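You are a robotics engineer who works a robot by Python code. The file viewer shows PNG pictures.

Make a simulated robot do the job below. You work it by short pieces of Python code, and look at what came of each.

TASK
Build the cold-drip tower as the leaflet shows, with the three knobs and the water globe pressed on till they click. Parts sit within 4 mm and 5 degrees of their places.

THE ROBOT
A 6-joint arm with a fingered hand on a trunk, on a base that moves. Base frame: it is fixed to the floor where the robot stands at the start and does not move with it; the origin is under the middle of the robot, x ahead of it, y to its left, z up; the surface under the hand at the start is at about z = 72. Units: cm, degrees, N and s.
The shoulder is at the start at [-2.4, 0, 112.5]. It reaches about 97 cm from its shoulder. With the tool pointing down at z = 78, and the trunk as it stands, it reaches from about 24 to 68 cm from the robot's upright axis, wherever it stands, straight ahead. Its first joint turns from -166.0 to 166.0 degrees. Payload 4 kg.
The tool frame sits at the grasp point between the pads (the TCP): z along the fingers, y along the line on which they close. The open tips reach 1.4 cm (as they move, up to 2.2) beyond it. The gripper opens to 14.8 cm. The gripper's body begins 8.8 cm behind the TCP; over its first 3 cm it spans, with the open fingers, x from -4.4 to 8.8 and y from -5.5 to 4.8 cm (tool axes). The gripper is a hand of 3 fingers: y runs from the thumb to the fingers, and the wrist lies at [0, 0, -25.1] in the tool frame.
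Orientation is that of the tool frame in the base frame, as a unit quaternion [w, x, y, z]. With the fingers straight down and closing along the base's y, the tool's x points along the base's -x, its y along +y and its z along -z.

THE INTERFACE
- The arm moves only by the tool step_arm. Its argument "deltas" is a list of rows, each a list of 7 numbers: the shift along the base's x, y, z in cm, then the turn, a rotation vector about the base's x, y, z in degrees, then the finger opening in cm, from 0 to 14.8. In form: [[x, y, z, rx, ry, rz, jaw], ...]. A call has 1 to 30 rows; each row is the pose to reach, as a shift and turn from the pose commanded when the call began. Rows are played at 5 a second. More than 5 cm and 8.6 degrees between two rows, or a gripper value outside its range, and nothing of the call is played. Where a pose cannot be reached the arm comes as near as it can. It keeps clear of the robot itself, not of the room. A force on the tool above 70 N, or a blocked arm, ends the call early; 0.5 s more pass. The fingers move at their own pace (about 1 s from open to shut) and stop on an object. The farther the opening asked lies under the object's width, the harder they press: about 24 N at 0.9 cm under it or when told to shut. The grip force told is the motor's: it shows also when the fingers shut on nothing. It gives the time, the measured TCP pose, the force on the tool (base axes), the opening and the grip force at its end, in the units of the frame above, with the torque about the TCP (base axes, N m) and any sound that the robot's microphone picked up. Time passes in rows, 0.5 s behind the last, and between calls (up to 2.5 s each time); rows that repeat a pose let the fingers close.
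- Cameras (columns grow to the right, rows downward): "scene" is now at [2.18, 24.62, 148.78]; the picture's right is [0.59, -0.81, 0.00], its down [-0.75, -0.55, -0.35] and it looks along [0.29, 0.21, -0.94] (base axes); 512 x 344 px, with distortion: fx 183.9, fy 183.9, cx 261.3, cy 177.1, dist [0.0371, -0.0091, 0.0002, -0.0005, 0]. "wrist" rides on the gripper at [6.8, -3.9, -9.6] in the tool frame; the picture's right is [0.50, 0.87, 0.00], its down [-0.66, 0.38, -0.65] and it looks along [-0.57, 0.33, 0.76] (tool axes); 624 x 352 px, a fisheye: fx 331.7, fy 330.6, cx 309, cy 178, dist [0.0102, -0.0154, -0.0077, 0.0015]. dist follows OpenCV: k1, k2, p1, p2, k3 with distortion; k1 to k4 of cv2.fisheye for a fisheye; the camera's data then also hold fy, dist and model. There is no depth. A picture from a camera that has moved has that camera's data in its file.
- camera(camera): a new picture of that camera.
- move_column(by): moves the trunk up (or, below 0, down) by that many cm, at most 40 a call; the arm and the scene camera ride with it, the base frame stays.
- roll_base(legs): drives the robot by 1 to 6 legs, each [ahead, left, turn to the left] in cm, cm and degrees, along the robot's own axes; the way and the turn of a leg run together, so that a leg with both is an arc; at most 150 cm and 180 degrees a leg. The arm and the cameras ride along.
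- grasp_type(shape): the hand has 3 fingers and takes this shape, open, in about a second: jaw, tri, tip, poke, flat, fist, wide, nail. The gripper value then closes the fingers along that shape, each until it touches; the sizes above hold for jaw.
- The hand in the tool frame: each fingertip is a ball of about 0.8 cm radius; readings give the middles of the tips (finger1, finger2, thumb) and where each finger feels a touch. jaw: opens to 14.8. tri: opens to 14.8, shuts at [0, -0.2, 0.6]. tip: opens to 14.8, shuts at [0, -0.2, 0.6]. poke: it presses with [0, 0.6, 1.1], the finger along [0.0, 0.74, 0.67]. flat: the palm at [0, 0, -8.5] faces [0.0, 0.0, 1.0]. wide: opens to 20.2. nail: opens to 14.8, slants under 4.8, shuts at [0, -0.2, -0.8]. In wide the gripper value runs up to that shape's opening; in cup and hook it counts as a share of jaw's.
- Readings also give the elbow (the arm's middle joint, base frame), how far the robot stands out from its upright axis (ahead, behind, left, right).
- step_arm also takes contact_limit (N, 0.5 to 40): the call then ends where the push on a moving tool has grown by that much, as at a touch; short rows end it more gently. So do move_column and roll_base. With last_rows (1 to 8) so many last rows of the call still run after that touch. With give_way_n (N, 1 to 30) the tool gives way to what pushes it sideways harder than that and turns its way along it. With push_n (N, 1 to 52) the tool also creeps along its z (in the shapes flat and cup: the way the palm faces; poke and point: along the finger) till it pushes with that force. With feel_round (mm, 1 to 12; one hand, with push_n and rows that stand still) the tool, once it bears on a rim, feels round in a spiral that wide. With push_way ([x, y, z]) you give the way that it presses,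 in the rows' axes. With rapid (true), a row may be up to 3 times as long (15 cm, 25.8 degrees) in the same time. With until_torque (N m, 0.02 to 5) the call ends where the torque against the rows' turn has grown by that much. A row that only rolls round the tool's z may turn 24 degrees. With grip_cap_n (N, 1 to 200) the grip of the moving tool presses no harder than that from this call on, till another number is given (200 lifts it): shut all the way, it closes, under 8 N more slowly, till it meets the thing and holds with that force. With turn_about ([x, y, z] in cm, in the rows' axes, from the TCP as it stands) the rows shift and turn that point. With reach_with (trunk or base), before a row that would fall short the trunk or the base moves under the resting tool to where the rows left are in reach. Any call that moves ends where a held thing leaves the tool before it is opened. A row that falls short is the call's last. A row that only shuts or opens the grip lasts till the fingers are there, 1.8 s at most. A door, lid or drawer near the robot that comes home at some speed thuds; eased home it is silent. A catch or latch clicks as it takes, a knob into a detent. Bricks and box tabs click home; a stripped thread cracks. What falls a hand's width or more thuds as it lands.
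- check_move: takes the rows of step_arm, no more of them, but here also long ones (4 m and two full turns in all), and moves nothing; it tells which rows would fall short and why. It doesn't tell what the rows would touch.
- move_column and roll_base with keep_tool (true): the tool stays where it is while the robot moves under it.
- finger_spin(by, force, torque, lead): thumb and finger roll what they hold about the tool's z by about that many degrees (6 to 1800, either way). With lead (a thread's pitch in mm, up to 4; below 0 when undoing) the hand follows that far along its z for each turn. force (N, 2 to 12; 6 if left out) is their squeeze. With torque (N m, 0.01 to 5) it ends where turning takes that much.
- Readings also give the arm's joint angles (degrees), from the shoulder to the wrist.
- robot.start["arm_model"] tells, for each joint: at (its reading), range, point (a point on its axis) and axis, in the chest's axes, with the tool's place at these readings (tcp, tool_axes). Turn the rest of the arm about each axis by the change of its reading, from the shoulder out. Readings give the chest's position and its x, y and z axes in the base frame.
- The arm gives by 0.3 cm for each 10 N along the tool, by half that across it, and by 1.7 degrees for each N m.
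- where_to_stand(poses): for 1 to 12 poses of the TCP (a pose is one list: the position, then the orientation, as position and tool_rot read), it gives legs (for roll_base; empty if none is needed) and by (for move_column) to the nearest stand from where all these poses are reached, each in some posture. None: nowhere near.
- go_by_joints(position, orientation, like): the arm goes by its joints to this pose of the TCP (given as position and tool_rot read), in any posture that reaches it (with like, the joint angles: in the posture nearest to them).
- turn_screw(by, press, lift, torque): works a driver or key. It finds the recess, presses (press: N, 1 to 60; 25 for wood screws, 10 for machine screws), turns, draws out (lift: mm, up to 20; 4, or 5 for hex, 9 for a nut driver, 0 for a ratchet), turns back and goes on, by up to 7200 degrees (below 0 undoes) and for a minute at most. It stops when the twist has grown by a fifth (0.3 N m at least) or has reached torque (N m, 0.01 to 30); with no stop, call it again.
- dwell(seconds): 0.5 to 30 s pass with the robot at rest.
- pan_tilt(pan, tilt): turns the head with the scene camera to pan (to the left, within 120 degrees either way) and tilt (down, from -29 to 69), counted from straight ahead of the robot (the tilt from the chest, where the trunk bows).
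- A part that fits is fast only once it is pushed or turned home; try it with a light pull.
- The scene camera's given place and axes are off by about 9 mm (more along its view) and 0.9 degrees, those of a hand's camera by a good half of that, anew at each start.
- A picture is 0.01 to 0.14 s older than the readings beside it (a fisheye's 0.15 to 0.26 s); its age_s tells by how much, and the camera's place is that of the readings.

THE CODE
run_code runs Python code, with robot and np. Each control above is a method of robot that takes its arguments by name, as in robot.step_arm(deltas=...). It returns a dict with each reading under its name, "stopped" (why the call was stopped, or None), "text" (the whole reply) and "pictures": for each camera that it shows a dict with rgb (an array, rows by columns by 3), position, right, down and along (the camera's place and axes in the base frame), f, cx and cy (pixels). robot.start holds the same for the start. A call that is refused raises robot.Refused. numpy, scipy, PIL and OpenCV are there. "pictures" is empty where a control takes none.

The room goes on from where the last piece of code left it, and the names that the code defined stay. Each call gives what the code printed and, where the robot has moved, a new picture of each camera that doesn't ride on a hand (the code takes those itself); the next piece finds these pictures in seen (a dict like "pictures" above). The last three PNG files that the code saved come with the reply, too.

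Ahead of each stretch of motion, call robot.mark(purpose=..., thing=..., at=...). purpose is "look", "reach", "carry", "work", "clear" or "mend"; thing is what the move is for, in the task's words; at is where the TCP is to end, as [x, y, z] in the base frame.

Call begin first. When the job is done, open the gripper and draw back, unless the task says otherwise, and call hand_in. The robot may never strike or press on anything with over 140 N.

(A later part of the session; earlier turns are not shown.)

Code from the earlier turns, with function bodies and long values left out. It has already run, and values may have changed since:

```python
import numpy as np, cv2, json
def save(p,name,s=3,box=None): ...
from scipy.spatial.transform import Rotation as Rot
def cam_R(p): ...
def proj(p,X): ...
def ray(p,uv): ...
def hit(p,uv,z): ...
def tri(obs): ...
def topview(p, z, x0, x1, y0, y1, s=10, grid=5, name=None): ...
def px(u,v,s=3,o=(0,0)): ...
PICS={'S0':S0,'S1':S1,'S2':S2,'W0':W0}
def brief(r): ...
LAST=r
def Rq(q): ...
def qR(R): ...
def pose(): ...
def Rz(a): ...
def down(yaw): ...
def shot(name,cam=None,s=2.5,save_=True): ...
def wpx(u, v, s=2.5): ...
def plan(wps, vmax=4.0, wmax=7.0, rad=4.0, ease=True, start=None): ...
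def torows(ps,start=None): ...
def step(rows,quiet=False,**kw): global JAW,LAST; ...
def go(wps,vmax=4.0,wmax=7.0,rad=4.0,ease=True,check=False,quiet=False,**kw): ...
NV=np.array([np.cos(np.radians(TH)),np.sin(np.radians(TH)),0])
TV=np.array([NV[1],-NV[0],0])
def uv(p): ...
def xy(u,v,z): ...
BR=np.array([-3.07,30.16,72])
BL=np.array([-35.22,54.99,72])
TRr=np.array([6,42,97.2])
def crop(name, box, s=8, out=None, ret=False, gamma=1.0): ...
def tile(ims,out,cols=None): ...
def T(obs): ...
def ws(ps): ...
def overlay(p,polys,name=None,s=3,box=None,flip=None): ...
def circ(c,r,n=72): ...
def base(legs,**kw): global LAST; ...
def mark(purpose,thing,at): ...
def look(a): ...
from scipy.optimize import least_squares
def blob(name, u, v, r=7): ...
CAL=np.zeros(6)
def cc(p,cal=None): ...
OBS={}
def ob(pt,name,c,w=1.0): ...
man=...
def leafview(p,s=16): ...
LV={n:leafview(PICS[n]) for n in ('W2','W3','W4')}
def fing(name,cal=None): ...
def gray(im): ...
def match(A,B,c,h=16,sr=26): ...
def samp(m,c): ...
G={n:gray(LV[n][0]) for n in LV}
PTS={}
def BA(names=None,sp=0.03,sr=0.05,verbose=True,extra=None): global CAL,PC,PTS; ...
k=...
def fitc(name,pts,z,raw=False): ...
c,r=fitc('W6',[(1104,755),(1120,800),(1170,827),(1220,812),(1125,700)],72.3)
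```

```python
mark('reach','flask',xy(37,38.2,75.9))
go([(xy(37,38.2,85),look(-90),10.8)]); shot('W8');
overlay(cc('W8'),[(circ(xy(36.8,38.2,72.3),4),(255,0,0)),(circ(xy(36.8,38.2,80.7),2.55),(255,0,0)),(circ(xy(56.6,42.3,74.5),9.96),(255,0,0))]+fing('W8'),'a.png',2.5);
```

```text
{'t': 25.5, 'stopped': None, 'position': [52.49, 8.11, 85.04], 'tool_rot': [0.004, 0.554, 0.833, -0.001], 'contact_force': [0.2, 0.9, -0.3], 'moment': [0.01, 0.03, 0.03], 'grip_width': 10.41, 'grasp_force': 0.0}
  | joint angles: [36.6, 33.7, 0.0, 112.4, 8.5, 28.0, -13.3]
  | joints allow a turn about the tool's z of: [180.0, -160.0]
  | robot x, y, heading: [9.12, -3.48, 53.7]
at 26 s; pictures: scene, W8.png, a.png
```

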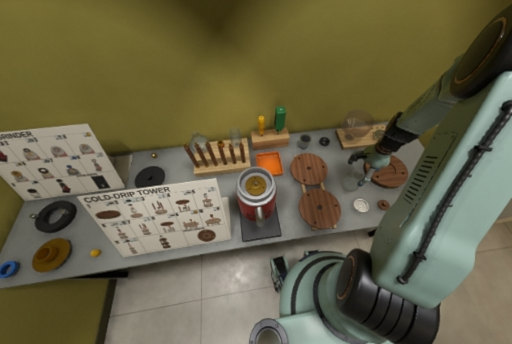

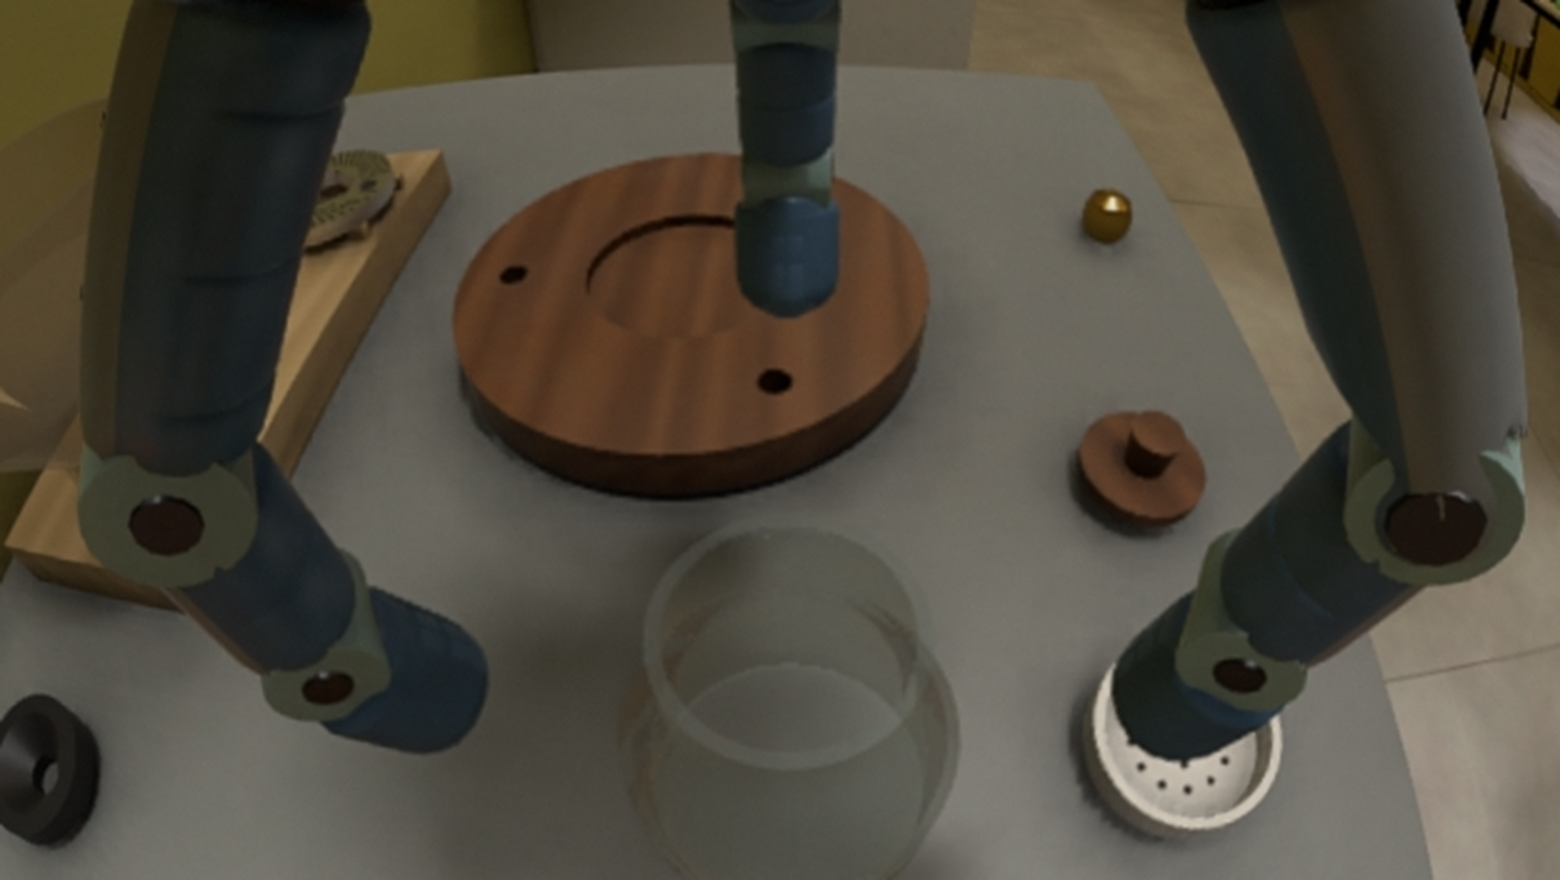

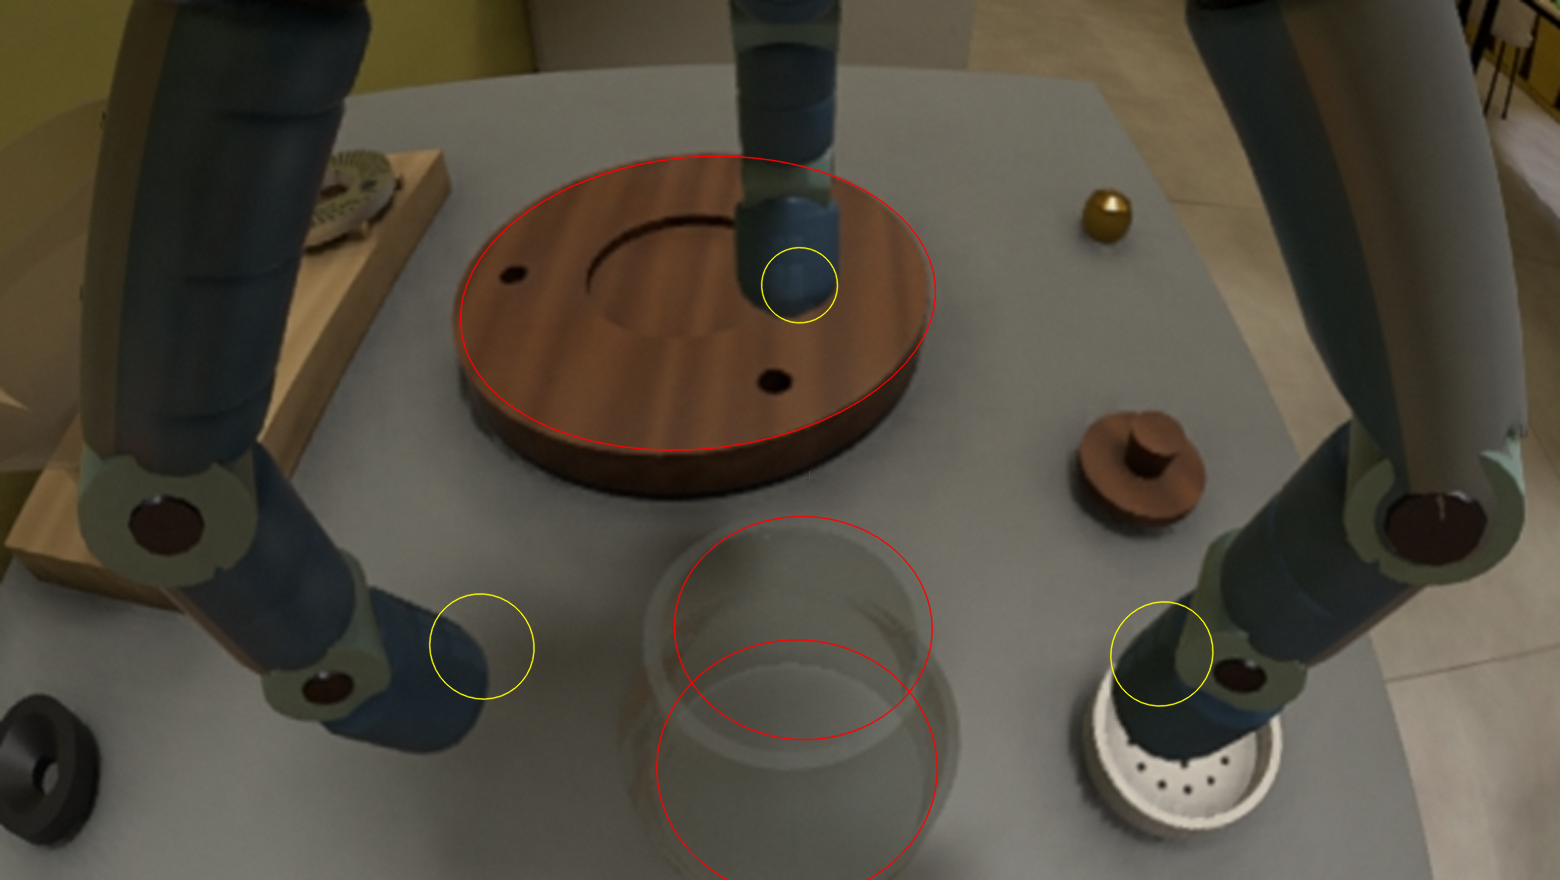

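```python
from scipy.ndimage import map_coordinates, gaussian_filter1d
CIR={}   # name -> dict(x=[cx,cy,cz,r], obs={view:(px,w)})
def edges(name,c,r,a0=0,a1=360,n=48,sr=3.0,excl=(),minmag=4,p=None):
    # edge points near the projected circle; angles count from the side facing away from the camera
    p=p or cc(name); d=np.array(c[:2])-p['position'][:2]; a=np.arctan2(d[1],d[0])+np.radians(np.linspace(a0,a1,n,endpoint=False))
    E=np.stack([np.cos(a),np.sin(a),0*a],1); q=proj(p,np.array(c)+r*E); q2=proj(p,np.array(c)+r*np.stack([np.cos(a+.01),np.sin(a+.01),0*a],1))
    t=q2-q; t/=np.linalg.norm(t,axis=1)[:,None]; nn=np.stack([t[:,1],-t[:,0]],1)
    im=p['rgb'].astype(float); out=[]; s=np.arange(-sr-1,sr+1.01,0.25)
    for qi,ti,ni in zip(q,t,nn):
        if not(4<qi[0]<im.shape[1]-5 and 4<qi[1]<im.shape[0]-5): continue
        tu=(np.array([623,351])-qi+0.5)*2.5
        if any(b[0]<tu[0]<b[2] and b[1]<tu[1]<b[3] for b in excl): continue
        P=qi+s[:,None,None]*ni+np.array([-1,0,1])[None,:,None]*ti
        pr=np.stack([map_coordinates(im[...,k],[P[...,1],P[...,0]],order=1).mean(1) for k in range(3)],1)
        g=np.linalg.norm(gaussian_filter1d(pr,2.5,axis=0,order=1),axis=1)*4
        i=np.argmax(g[4:-4])+4
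        if g[i]<minmag or g[i]<g[i-1] or g[i]<g[i+1]: continue
        di=(g[i-1]-g[i+1])/(2*(g[i-1]-2*g[i]+g[i+1]))
        out.append(qi+(s[i]+di*0.25)*ni)
    return np.array(out).reshape(-1,2)
def cres(p,c4,px_):
    X=np.atleast_2d(hit(p,px_,c4[2])); d=X[:,:2]-c4[:2]; e=d/np.linalg.norm(d,axis=1)[:,None]
    Y=np.c_[c4[:2]+c4[3]*e,np.full(len(e),c4[2])]; Y2=Y+0.02*np.c_[-e[:,1],e[:,0],0*e[:,0]]
    q=proj(p,Y); t=proj(p,Y2)-q; t/=np.linalg.norm(t,axis=1)[:,None]
    return (px_[:,0]-q[:,0])*t[:,1]-(px_[:,1]-q[:,1])*t[:,0]
def addc(cn,name,pts,z,w=1.0,sr=2.0,refine=True,**kw):
    c,r=fitc(name,pts,z)
    e=np.array([wpx(*q) for q in pts])
    if refine:
        for it in range(2):
            e=edges(name,c,r,sr=sr,**kw); 
            s=least_squares(lambda x:cres(cc(name),np.array([x[0],x[1],z,x[2]]),e),[c[0],c[1],r],loss='soft_l1',f_scale=0.3); c=np.array([s.x[0],s.x[1],z]); r=s.x[2]
        rr=cres(cc(name),np.array([*c,r]),e); e=e[np.abs(rr)<1.0]
        print(cn,name,uv(c),round(r,2),len(e),np.round(rr[np.abs(rr)<1.0].std(),2))
    CIR.setdefault(cn,dict(x=np.array([*c,r]),obs={}))['obs'][name]=(e,w)
def BA(sp=0.03,sr=0.06,verbose=True,extra=None,skip=()):
    global CAL,PTS,PC
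    pts=[k for k in OBS if len(OBS[k])>=2 and k not in skip]; cs=[k for k in CIR if k not in skip]
    views=sorted({n for k in pts for n in OBS[k]}|{n for k in cs for n in CIR[k]['obs']})
    X0=np.array([PTS[k] if k in PTS else tri([(cc(n),c) for n,(c,w) in OBS[k].items()])[0] for k in pts])
    idx={n:[(i,OBS[k][n]) for i,k in enumerate(pts) if n in OBS[k]] for n in views}
    I={n:np.array([i for i,_ in idx[n]],int) for n in views}; C={n:np.array([o[0] for _,o in idx[n]]).reshape(-1,2) for n in views}; Wt={n:np.array([o[1] for _,o in idx[n]])[:,None] for n in views}
    nv=len(views); o1=6+6*nv; o2=o1+3*len(pts)
    def res(x,raw=False):
        cal=x[:6]; pv=x[6:o1].reshape(nv,6); X=x[o1:o2].reshape(-1,3); K=x[o2:].reshape(-1,4); out=[];rw={}
        for j,n in enumerate(views):
            p=cc(n,cal+pv[j]); rr=[]
            if len(I[n]):
                e=proj(p,X[I[n]])-C[n]; rr.append(e.ravel()); out.append((e*Wt[n]*1.5).ravel())
            for i,k in enumerate(cs):
                if n in CIR[k]['obs']:
                    e,w=CIR[k]['obs'][n]; e=cres(p,K[i],e); rr.append(e); out.append(e*w*1.5*min(1,np.sqrt(14/len(e))))
            rw[n]=np.concatenate(rr)
        if raw: return rw
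        out.append(cal/np.array([.5,.5,.5,.6,.6,.6])); out.append((pv/np.array([sp]*3+[sr]*3)).ravel())
        if extra: out.append(np.array(extra(dict(zip(pts,X)),dict(zip(cs,K)),cal),float))
        return np.concatenate(out)
    x0=np.concatenate([CAL,np.zeros(6*nv),X0.ravel(),*[CIR[k]['x'] for k in cs]])
    s=least_squares(res,x0,loss='soft_l1',f_scale=1.5,max_nfev=25)
    CAL=s.x[:6].copy(); PTS=dict(zip(pts,s.x[o1:o2].reshape(-1,3))); PC=dict(zip(views,s.x[6:o1].reshape(nv,6)))
    for k,x in zip(cs,s.x[o2:].reshape(-1,4)): CIR[k]['x']=x
    cov=np.linalg.pinv(s.jac.T@s.jac)
    print('CAL',np.round(CAL,3),'+-',np.round(np.sqrt(np.diag(cov))[:6],3),'cost',round(s.cost,1))
    rw=res(s.x,True)
    if verbose:
        for n in views: print(n,len(rw[n]),'rms',np.round(np.sqrt((rw[n]**2).mean()),2),np.round(PC[n],2))
        for k in cs: print(k,uv(CIR[k]['x'][:3]),round(CIR[k]['x'][3],2))
# keep a third of the leaflet points
for k in [k for k in OBS if k[0]=='L' and (len(OBS[k])<3 or int(k[1:])%2)]: del OBS[k]
for pt,l in {'bB':[('W7',879,305),('W8',513,274)],'bF':[('W7',963,477),('W8',775,381)]}.items():
    for n,u,v in l: ob(pt,n,blob(n,u,v,10),2.0)
ob('bR','W7',blob('W7',1098,350,8),2); ob('bR','W6',blob('W6',1508,674,6),1.5); PTS['bR']=hit(cc('W7'),OBS['bR']['W7'][0],74.5)
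for pt,l in {'hb4':[('W7',908,181),('W8',442,150)],'hb5':[('W7',906,210),('W8',451,190)],'hb1':[('W8',4,543)],'lidk':[('W7',1166,678),('W8',1157,433)]}.items():
    for n,u,v in l: ob(pt,n,wpx(u,v),0.7)
addc('base','W7',[(799,380),(850,285),(950,260),(1080,295),(1154,400),(1110,490),(990,524),(860,480)],74.5)
addc('base','W8',[(454,320),(520,210),(690,153),(870,200),(929,295),(850,410),(680,455),(520,420)],74.5,excl=[(725,0,850,330)])
addc('far','W6',[(674,590),(730,480),(842,451),(960,490),(1010,595),(950,705),(842,738),(720,690)],75,a0=-110,a1=110)
addc('far','W7',[(141,770),(260,575),(350,565),(450,615),(496,730),(470,850)],75,excl=[(130,500,350,815)],a0=-110,a1=110)
addc('far','W5',[(1056,770),(1100,675),(1190,643),(1260,668),(1319,810),(1300,870)],75,excl=[(1230,600,1420,815)],a0=-110,a1=110)
addc('lid','W7',[(1098,700),(1115,660),(1150,648),(1201,700),(1185,740),(1150,752)],73.5,excl=[(1140,640,1200,690)])
addc('lid','W8',[(1078,460),(1100,420),(1205,470),(1190,508),(1150,520),(1105,503)],73.5,excl=[(1120,400,1195,450)])
addc('frim','W7',[(688,597),(710,547),(765,527),(818,548),(838,597),(815,642),(765,659),(712,642)],81,refine=False,w=0.5)
addc('frim','W8',[(642,640),(680,562),(785,526),(890,565),(928,645),(885,738),(790,770),(690,738)],81,refine=False,w=0.5)
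def ex(P,K,cal):
    o=[(P[k][2]-K['far'][2])/0.03 for k in('fA','fB','fC')]+[(P[k][2]-K['base'][2])/0.03 for k in('bB','bF','bR')]
    o+=list((np.mean([P[k] for k in('fA','fB','fC')],0)[:2]-K['far'][:2])/0.04)+list((np.mean([P[k] for k in('bB','bF','bR')],0)[:2]-K['base'][:2])/0.04)
    o+=[(np.mean([P[k][2] for k in('tb5','tb6','rk1','hb2','hb5')])-72)/0.5]
    return o
BA(extra=ex)
for k in PTS:
    if k[0]!='L': print(k,uv(PTS[k]),end='; ')
overlay(cc('W8'),[(circ(CIR[k]['x'][:3],CIR[k]['x'][3]),(255,0,0)) for k in CIR if k!='far']+fing('W8'),'a.png',2.5);
```

```text
base W7 [56.69 42.24 74.5 ] 9.89 46 0.39
base W8 [56.56 42.63 74.5 ] 10.07 40 0.45
far W6 [19.85 48.64 75.  ] 9.16 48 0.19
far W7 [19.16 48.78 75.  ] 9.06 14 0.11
far W5 [19.75 48.6  75.  ] 9.09 20 0.11
lid W7 [47.02 25.34 73.5 ] 2.44 32 0.33
lid W8 [46.89 25.53 73.5 ] 2.49 34 0.26
CAL [ 0.286  0.335 -0.139  0.67   0.126 -0.254] +- [0.117 0.283 0.293 0.144 0.174 0.146] cost 217.0
W2 26 rms 0.17 [-0.03  0.02 -0.01  0.07  0.35  0.02]
W3 26 rms 0.22 [-0.05 -0.04 -0.   -0.07  0.07  0.03]
W4 26 rms 0.13 [ 0.06 -0.01 -0.02 -0.01 -0.18 -0.02]
W5 48 rms 0.26 [-0.01 -0.01 -0.01 -0.04  0.02  0.02]
W6 88 rms 0.54 [ 0.04  0.    0.02  0.01 -0.25 -0.07]
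W7 122 rms 0.7 [ 0.01  0.01 -0.03  0.05 -0.03 -0.02]
W8 94 rms 7.76 [-0.01  0.02  0.23 -0.01  0.03  0.02]
base [57.18 42.62 74.07] 10.05
far [19.5  48.51 75.5 ] 8.97
lid [47.3  25.55 73.32] 2.47
frim [36.79 38.55 80.7 ] 2.7
fA [16.29 54.91 75.5 ]; fB [15.53 42.41 75.5 ]; fC [26.65 48.13 75.51]; fO [19.6  48.63 75.16]; green [ 8.15 68.91 95.25]; yellow [-0.57 68.78 92.23]; tb1 [-5.63 66.21 79.02]; tb2 [13.95 66.65 78.28]; tb3 [-5.6  73.17 79.13]; tb4 [13.81 72.47 79.42]; tb5 [-5.44 65.68 72.8 ]; tb6 [13.64 65.61 72.69]; rk1 [-8.68 54.04 71.9 ]; rk2 [-7.92 72.03 76.23]; basket [21.67 64.08 78.54]; hb1 [40.91 57.87 75.67]; hb2 [40.03 55.99 74.93]; hb3 [41.11 68.9  76.3 ]; fun [33.06 63.25 75.18]; bB [57.3  50.21 74.06]; bF [50.52 38.93 74.07]; bR [63.73 38.74 74.07]; hb4 [70.91 58.52 73.29]; hb5 [72.03 59.18 69.83]; lidk [47.38 25.59 74.92];
at 26 s; pictures: a.png
```

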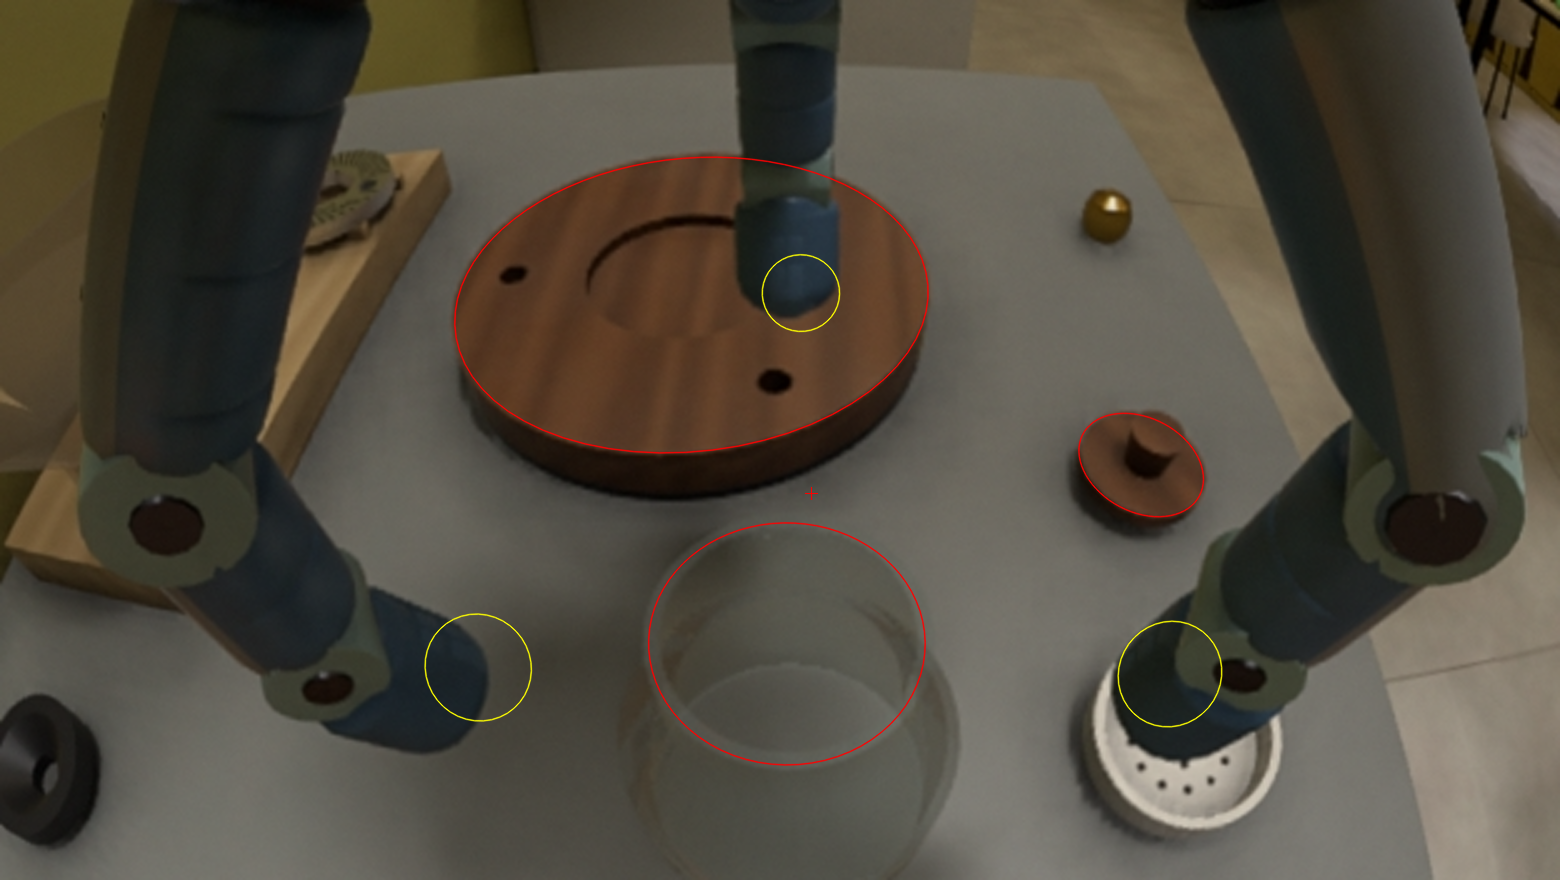

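```python
del OBS['hb1']['W8']; ob('hb3','W8',wpx(4,543),0.5)
PTS.pop('hb1');PTS.pop('hb3')
BA(extra=ex,sp=0.06,sr=0.15)
def showres():
    for k in PTS:
        if k[0]!='L': print(k,uv(PTS[k]),{n:tuple(np.round(proj(cc(n,CAL+PC[n]),PTS[k])[0]-c,1).tolist()) for n,(c,w) in OBS[k].items()})
    for k in CIR: print(k,{n:np.round(np.sqrt((cres(cc(n,CAL+PC[n]),CIR[k]['x'],e)**2).mean()),2) for n,(e,w) in CIR[k]['obs'].items()})
showres()
for n in ('W5','W6','W7','W8'):
    p=PICS[n]; R=Rq(p['r']['tool_rot']); print(n,np.round(R.inv().apply(p['position']-np.array(p['r']['position'])),2),np.round(R.inv().apply(p['along']),4),np.round(R.inv().apply(p['right']),4),p['age_s'])
```

```text
CAL [ 0.215  0.705  0.175  0.398 -0.259 -0.064] +- [0.125 0.335 0.325 0.161 0.228 0.219] cost 34.4
W2 26 rms 0.12 [-0.04  0.01 -0.04  0.08  1.01 -0.04]
W3 26 rms 0.17 [-0.04 -0.05 -0.02 -0.14  0.09  0.15]
W4 26 rms 0.14 [ 0.09 -0.    0.02  0.03 -0.19 -0.04]
W5 48 rms 0.19 [-0.    0.   -0.01 -0.03  0.03  0.07]
W6 88 rms 0.19 [ 0.03  0.01  0.03  0.06 -0.23 -0.08]
W7 122 rms 0.35 [ 0.01  0.02 -0.02  0.01 -0.17  0.08]
W8 94 rms 0.36 [-0.03  0.01  0.05  0.    0.1  -0.14]
base [55.93 42.5  75.25] 9.52
far [19.37 48.99 75.16] 9.05
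lid [46.96 26.07 74.11] 2.38
frim [36.71 38.54 81.49] 2.57
fA [16.09 55.43 75.16] {'W5': (-0.0, 0.1), 'W6': (-0.0, -0.0)}
fB [15.4  42.87 75.16] {'W5': (-0.0, 0.1), 'W6': (-0.0, 0.0)}
fC [26.6  48.65 75.16] {'W6': (0.1, 0.2), 'W7': (-0.1, -0.1)}
fO [19.4  49.   75.12] {'W5': (0.1, -0.1), 'W6': (-0.0, 0.1)}
green [ 7.85 69.47 95.02] {'W5': (0.0, -0.0), 'W6': (-0.0, 0.0)}
yellow [-0.89 69.2  92.05] {'W5': (0.0, -0.1), 'W6': (-0.0, 0.1)}
tb1 [-5.91 66.36 78.99] {'W5': (-0.0, 0.1), 'W6': (0.0, -0.1)}
tb2 [13.63 66.98 78.17] {'W5': (-0.3, 0.5), 'W6': (0.2, -0.5)}
tb3 [-5.92 73.25 79.12] {'W5': (0.2, -0.3), 'W6': (-0.1, 0.3)}
tb4 [13.44 72.78 79.3 ] {'W5': (0.2, -0.4), 'W6': (-0.2, 0.4)}
tb5 [-5.71 65.75 72.86] {'W5': (-0.1, 0.3), 'W6': (0.1, -0.4)}
tb6 [13.31 65.85 72.66] {'W5': (0.3, -0.4), 'W6': (-0.2, 0.4)}
rk1 [-8.87 54.14 72.  ] {'W5': (0.3, -0.3), 'W6': (-0.3, 0.4)}
rk2 [-8.21 72.03 76.3 ] {'W5': (0.1, -0.1), 'W6': (-0.1, 0.1)}
basket [21.36 64.47 78.42] {'W5': (-0.3, 0.4), 'W6': (0.2, -0.4)}
hb1 [41.81 60.51 72.6 ] {'W6': (0.2, -0.3), 'W7': (0.0, 0.3)}
hb2 [41.14 58.71 72.16] {'W6': (0.0, 0.3), 'W7': (-0.1, -0.2)}
hb3 [41.79 71.67 74.36] {'W6': (0.1, -0.1), 'W7': (0.3, 0.0), 'W8': (-0.6, 0.5)}
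fun [33.4  65.7  73.17] {'W6': (0.2, -0.3), 'W7': (0.0, 0.3)}
bB [56.   49.69 75.24] {'W7': (0.3, -0.0), 'W8': (-0.2, 0.1)}
bF [49.64 38.96 75.25] {'W7': (-0.1, -0.1), 'W8': (0.1, -0.0)}
bR [62.15 38.87 75.25] {'W7': (0.0, -0.0), 'W6': (-0.0, -0.0)}
hb4 [67.73 57.03 75.15] {'W7': (-0.0, -0.1), 'W8': (0.1, 0.0)}
hb5 [68.7  57.62 71.98] {'W7': (-0.2, -0.1), 'W8': (0.2, 0.0)}
lidk [47.03 26.12 75.68] {'W7': (0.2, -1.1), 'W8': (0.3, 0.8)}
base {'W7': np.float64(0.25), 'W8': np.float64(0.24)}
far {'W6': np.float64(0.17), 'W7': np.float64(0.13), 'W5': np.float64(0.13)}
lid {'W7': np.float64(0.34), 'W8': np.float64(0.27)}
frim {'W7': np.float64(0.87), 'W8': np.float64(0.86)}
W5 [ 6.55 -3.72 -9.75] [-0.5657  0.3264  0.7572] [ 0.4987  0.8669 -0.0011] 0.212
W6 [ 6.71 -3.9  -9.91] [-0.5655  0.3269  0.7572] [5.006e-01 8.657e-01 3.000e-04] 0.222
W7 [ 6.83 -3.85 -9.63] [-0.5653  0.3271  0.7573] [5.015e-01 8.651e-01 5.000e-04] 0.227
W8 [ 6.85 -3.8  -9.74] [-0.5663  0.3265  0.7567] [0.5034 0.8641 0.0038] 0.198
at 26 s; pictures: none, as the robot has not moved
```

```python
a=shot('W8b',save_=False); b=PICS['W8']
print(a['position'],b['position'],a['along'],b['along'],a['right'],b['right'])
for u,v in[(513,274),(775,381)]: print(blob('W8',u,v,10),blob('W8b',u,v,10))
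r=robot.camera(camera='wrist'); print(r['text'],r.keys(), r['pictures']['wrist']['position'])
c=robot.check_move(deltas=[[0,0,0,0,0,0,10.8]]); print(c['text']); print(LAST['text'])
```

```text
[46.28 13.02 94.72] [46.28 13.02 94.72] [ 0.5243 -0.4006 -0.7514] [ 0.5243 -0.4006 -0.7514] [ 0.6023  0.7983 -0.0053] [ 0.6023  0.7983 -0.0053]
[417.99836601 241.54030501] [418.01852749 241.54537577]
[313.65485053 198.80349758] [313.66920614 198.8068897 ]
taken dict_keys(['stopped', 'text', 'taken', 'pictures']) [46.28 13.02 94.72]
every row is in reach
fingertips at the last pose, as now bent (base frame): [[53.3, 13.7, 84.2], [57.1, 4.7, 84.3], [46.9, 5.7, 84.4]]
t: 25.5
position: [52.49, 8.11, 85.04]
tool_rot: [0.004, 0.554, 0.833, -0.001]
contact_force: [0.2, 0.9, -0.3]
moment: [0.01, 0.03, 0.03]
grip_width: 10.41
grasp_force: 0.0
shape: jaw
fingertips: [[4.85, 2.88, 0.7], [-4.95, 2.95, 0.72], [-0.05, -6.11, 0.61]]
joint angles: [36.6, 33.7, 0.0, 112.4, 8.5, 28.0, -13.3]
elbow: [32.87, 5.03, 138.92]
joints allow a turn about the tool's z of: [180.0, -160.0]
trunk travel left (down, up): [-27.5, 4.2]
robot x, y, heading: [9.12, -3.48, 53.7]
stands out: [42.1, 27.8, 34.4, 35.8]
chest position: [6.37, -7.59, 112.94]
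chest axes: [[0.5888, 0.7974, -0.1322], [-0.8045, 0.594, 0.0], [0.0785, 0.1063, 0.9912]]
head pan, tilt: [-10.1, 62.1]
at 26 s; pictures: scene
```

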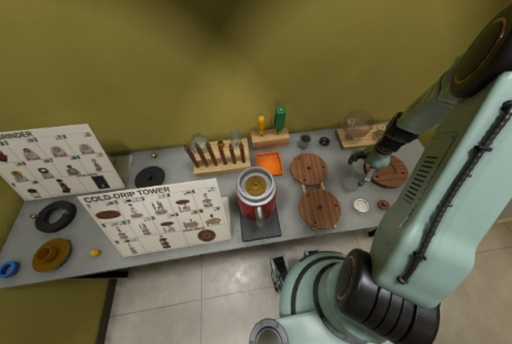

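```python
# tool pose from the hand camera's given pose (less noise than the reading)
_ps=[PICS[n] for n in ('W3','W4','W6','W7','W8')]
a_=np.array([np.sin(np.radians(40.85))*-np.cos(np.radians(30)),np.sin(np.radians(40.85))*0.5,np.cos(np.radians(40.85))]); r_=np.array([.5,np.sqrt(.75),0]); MR=np.array([r_,np.cross(a_,r_),a_])  # rows: cam axes in the tool frame
MP=np.array([6.78,-3.9,-9.66])
print(np.mean([Rq(p['r']['tool_rot']).inv().apply(p['position']-np.array(p['r']['position'])) for p in _ps],0),np.mean([Rq(p['r']['tool_rot']).inv().apply(p['along']) for p in _ps],0),a_)
def toolof(p):
    if isinstance(p,str): p=PICS[p]
    R=Rot.from_matrix(cam_R(p).T@MR); return np.array(p['position'])-R.apply(MP),R
def pose():
    return toolof(robot.camera(camera='wrist')['pictures']['wrist'])
def tilt(R): z=R.apply([0,0,1]); return np.round(np.degrees([z@TV,z@NV]),2)
def where(): p,R=pose(); print('tool',uv(p),'tilt',tilt(R),'reading',uv(LAST['position']),tilt(Rq(LAST['tool_rot'])),'tips',LAST['fingertips']); return p,R
_plan=plan
def go(wps,vmax=4.0,wmax=7.0,rad=4.0,ease=True,check=False,quiet=False,hold=0,**kw):
    st=pose(); ps=plan(wps,vmax,wmax,rad,ease,start=st); ps+= [ps[-1]]*hold
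    if check:
        rows=torows(ps,st); rows=rows[::max(1,int(np.ceil(len(rows)/29)))]+[rows[-1]]
        c=robot.check_move(deltas=rows); print(c['text']); return c
    while ps:
        n=len(ps) if len(ps)<=30 else min(30,(len(ps)+1)//2)
        r=step(torows(ps[:n],st),quiet=quiet or len(ps)>n,**kw); st=ps[n-1][:2]; ps=ps[n:]
        if r['stopped']: print('STOPPED',r['stopped']); break
    return r
def grip(j,**kw): return step([[0,0,0,0,0,0,j]],**kw)
where()
mark('reach','flask',xy(36.75,38.45,76.2))
go([(xy(36.75,38.45,76.2),look(-90),10.6)],vmax=3)
where(); shot('W9')
grip(0,grip_cap_n=14); where(); shot('W10');
```

```text
[ 6.78348673 -3.78401486 -9.75348851] [-0.56682375  0.32699878  0.75613273] [-0.56645073  0.32704048  0.75642455]
tool [36.89 38.31 85.12] tilt [ 0.44 -0.3 ] reading [36.91 38.2  85.04] [ 0.46 -0.09] tips [[4.85, 2.88, 0.7], [-4.95, 2.95, 0.72], [-0.05, -6.11, 0.61]]
{'t': 26.9, 'stopped': None, 'position': [52.5, 8.23, 76.1], 'tool_rot': [-0.001, 0.553, 0.833, 0.0], 'contact_force': [0.7, -0.4, 0.4], 'moment': [-0.01, 0.01, 0.01], 'grip_width': 10.61, 'grasp_force': 0.0}
  | joint angles: [35.9, 45.7, 0.0, 109.5, 13.9, 19.1, -18.3]
  | joints allow a turn about the tool's z of: [190.0, -150.0]
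  | robot x, y, heading: [9.12, -3.48, 53.7]
tool [36.84 38.41 76.12] tilt [-0.11 -0.05] reading [36.84 38.3  76.1 ] [-0.11 -0.01] tips [[5.29, 3.01, 0.59], [-5.31, 2.97, 0.63], [-0.05, -6.11, 0.61]]
{'t': 29.0, 'stopped': None, 'position': [52.51, 8.29, 76.0], 'tool_rot': [-0.001, 0.553, 0.833, 0.0], 'contact_force': [0.0, 0.3, 0.4], 'moment': [-0.03, 0.03, 0.0], 'grip_width': 7.36, 'grasp_force': 14.1}
  | mean force: [-0.02, -0.02, 0.03]
  | touch: [[3.22, 1.96, 0.58], [-3.23, 1.79, 0.54], [-0.01, -4.2, 0.58]]
  | joint angles: [36.0, 45.8, 0.0, 109.5, 14.0, 19.0, -18.4]
  | joints allow a turn about the tool's z of: [190.0, -150.0]
  | robot x, y, heading: [9.12, -3.48, 53.7]
tool [36.96 38.42 76.12] tilt [-0.07  0.07] reading [36.81 38.35 76.  ] [-0.11 -0.01] tips [[3.83, 2.2, 0.59], [-3.58, 2.15, 0.65], [-0.06, -4.73, 0.62]]
at 29 s; pictures: scene, W9.png, W10.png
```

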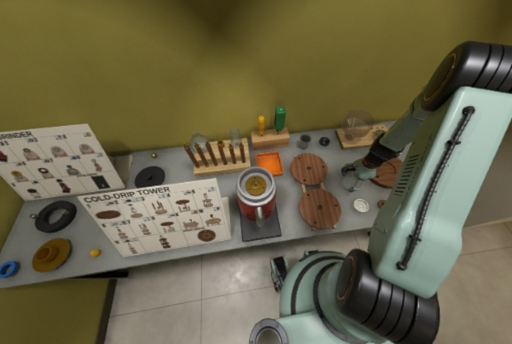

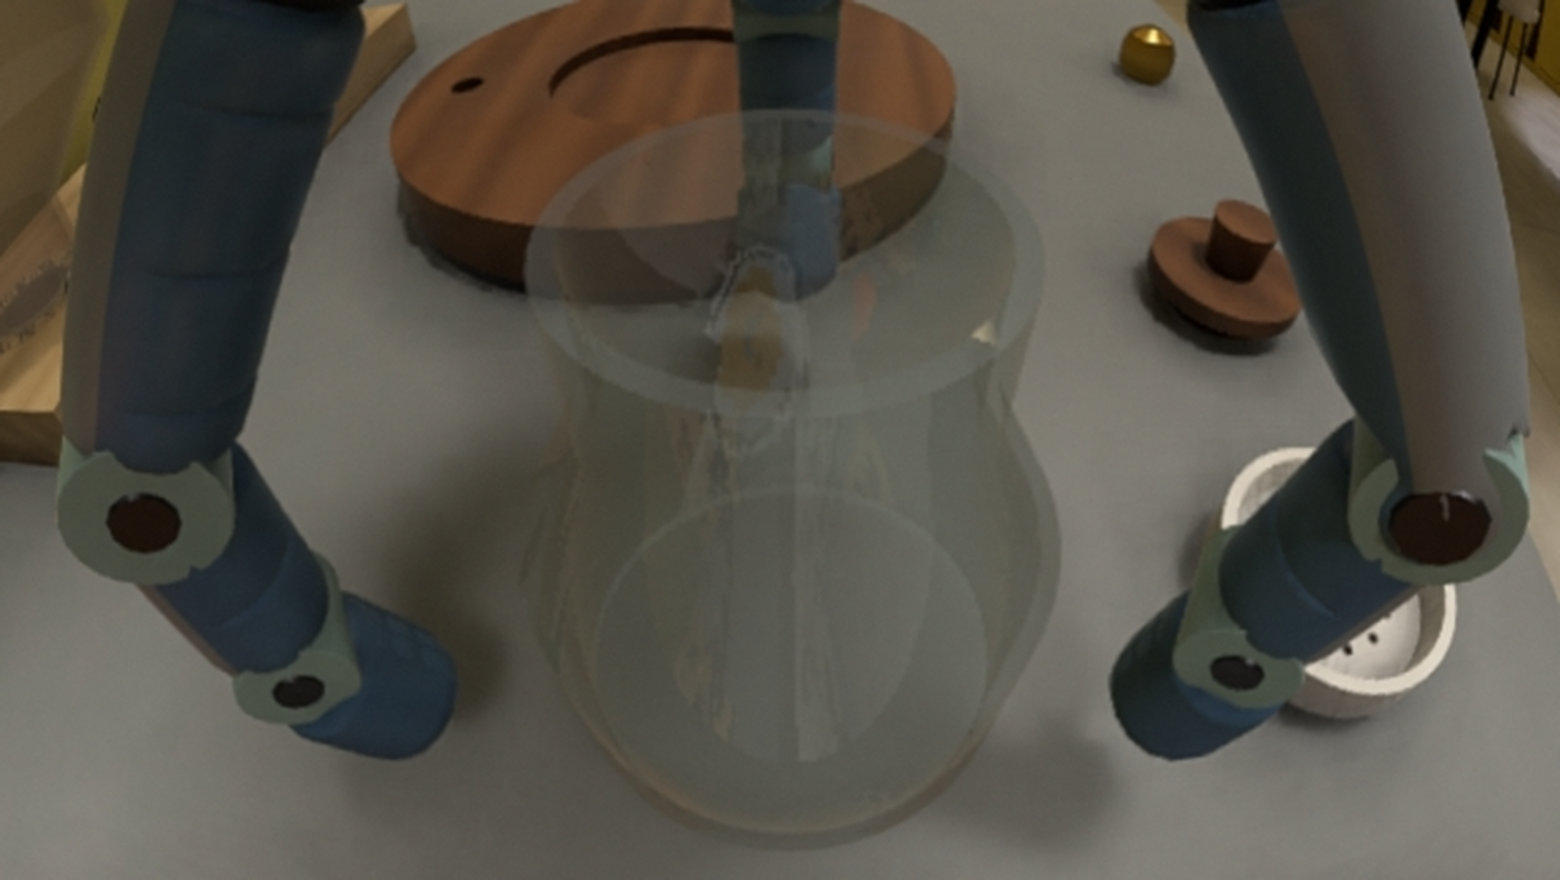

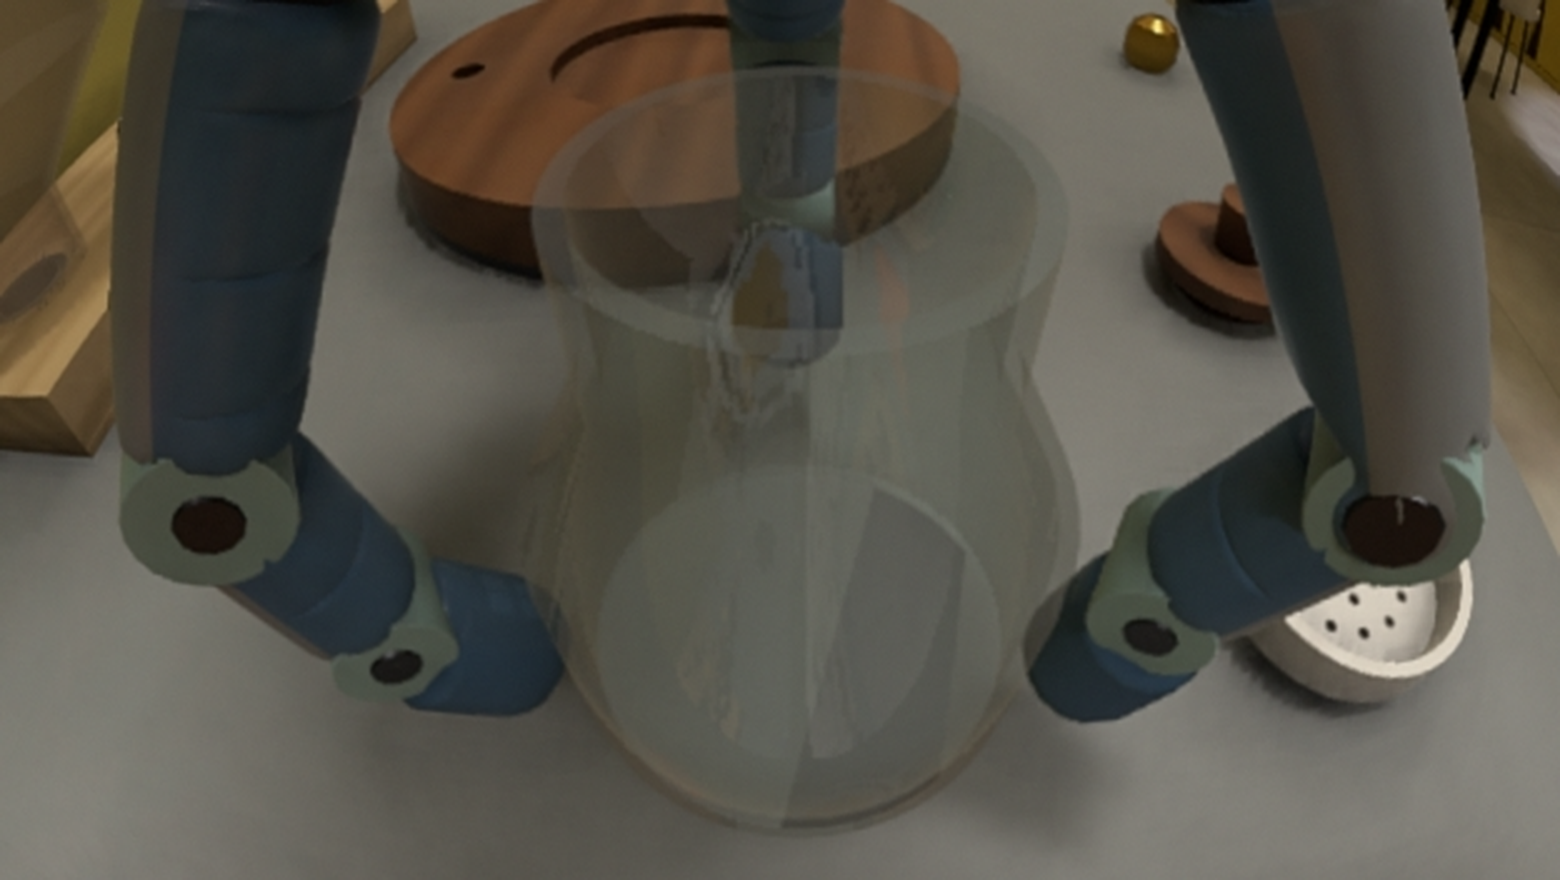

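```python
def tipc(r=None):
    t=np.array((r or LAST)['fingertips']); A=np.c_[2*t[:,:2],np.ones(3)]; s=np.linalg.solve(A,(t[:,:2]**2).sum(1)); return np.array([s[0],s[1],t[:,2].mean()]),np.sqrt(s[2]+s[0]**2+s[1]**2)-0.8
print(tipc())
mark('carry','flask',xy(56,42.5,78.6))
go([(xy(37.5,38.6,83),look(-85)),(xy(56,42.5,82.3),look(0))],hold=1,rad=3)
where(); print(tipc()); shot('W11');
```

```text
(array([ 0.14160854, -0.28638633,  0.62      ]), np.float64(3.6481848533298056))
{'t': 32.8, 'stopped': None, 'position': [69.89, 0.01, 82.37], 'tool_rot': [0.0, -0.195, 0.981, 0.0], 'contact_force': [0.6, -0.1, -2.4], 'moment': [0.03, 0.01, -0.04], 'grip_width': 7.39, 'grasp_force': 13.9}
  | touch: [[3.31, 1.89, 0.64], [-3.34, 1.73, 0.64], [0.01, -4.18, 0.63]]
  | joint angles: [48.6, 54.7, 0.0, 73.2, 7.9, 47.2, -112.6]
  | joints allow a turn about the tool's z of: [280.0, -60.0]
  | robot x, y, heading: [9.12, -3.48, 53.7]
tool [55.92 42.4  82.37] tilt [0.08 0.03] reading [55.66 42.26 82.37] [0. 0.] tips [[3.67, 2.17, 0.62], [-3.69, 1.98, 0.59], [-0.06, -4.73, 0.62]]
(array([ 0.05214869, -0.33244415,  0.61      ]), np.float64(3.598985654814652))
at 33 s; pictures: scene, W11.png
```

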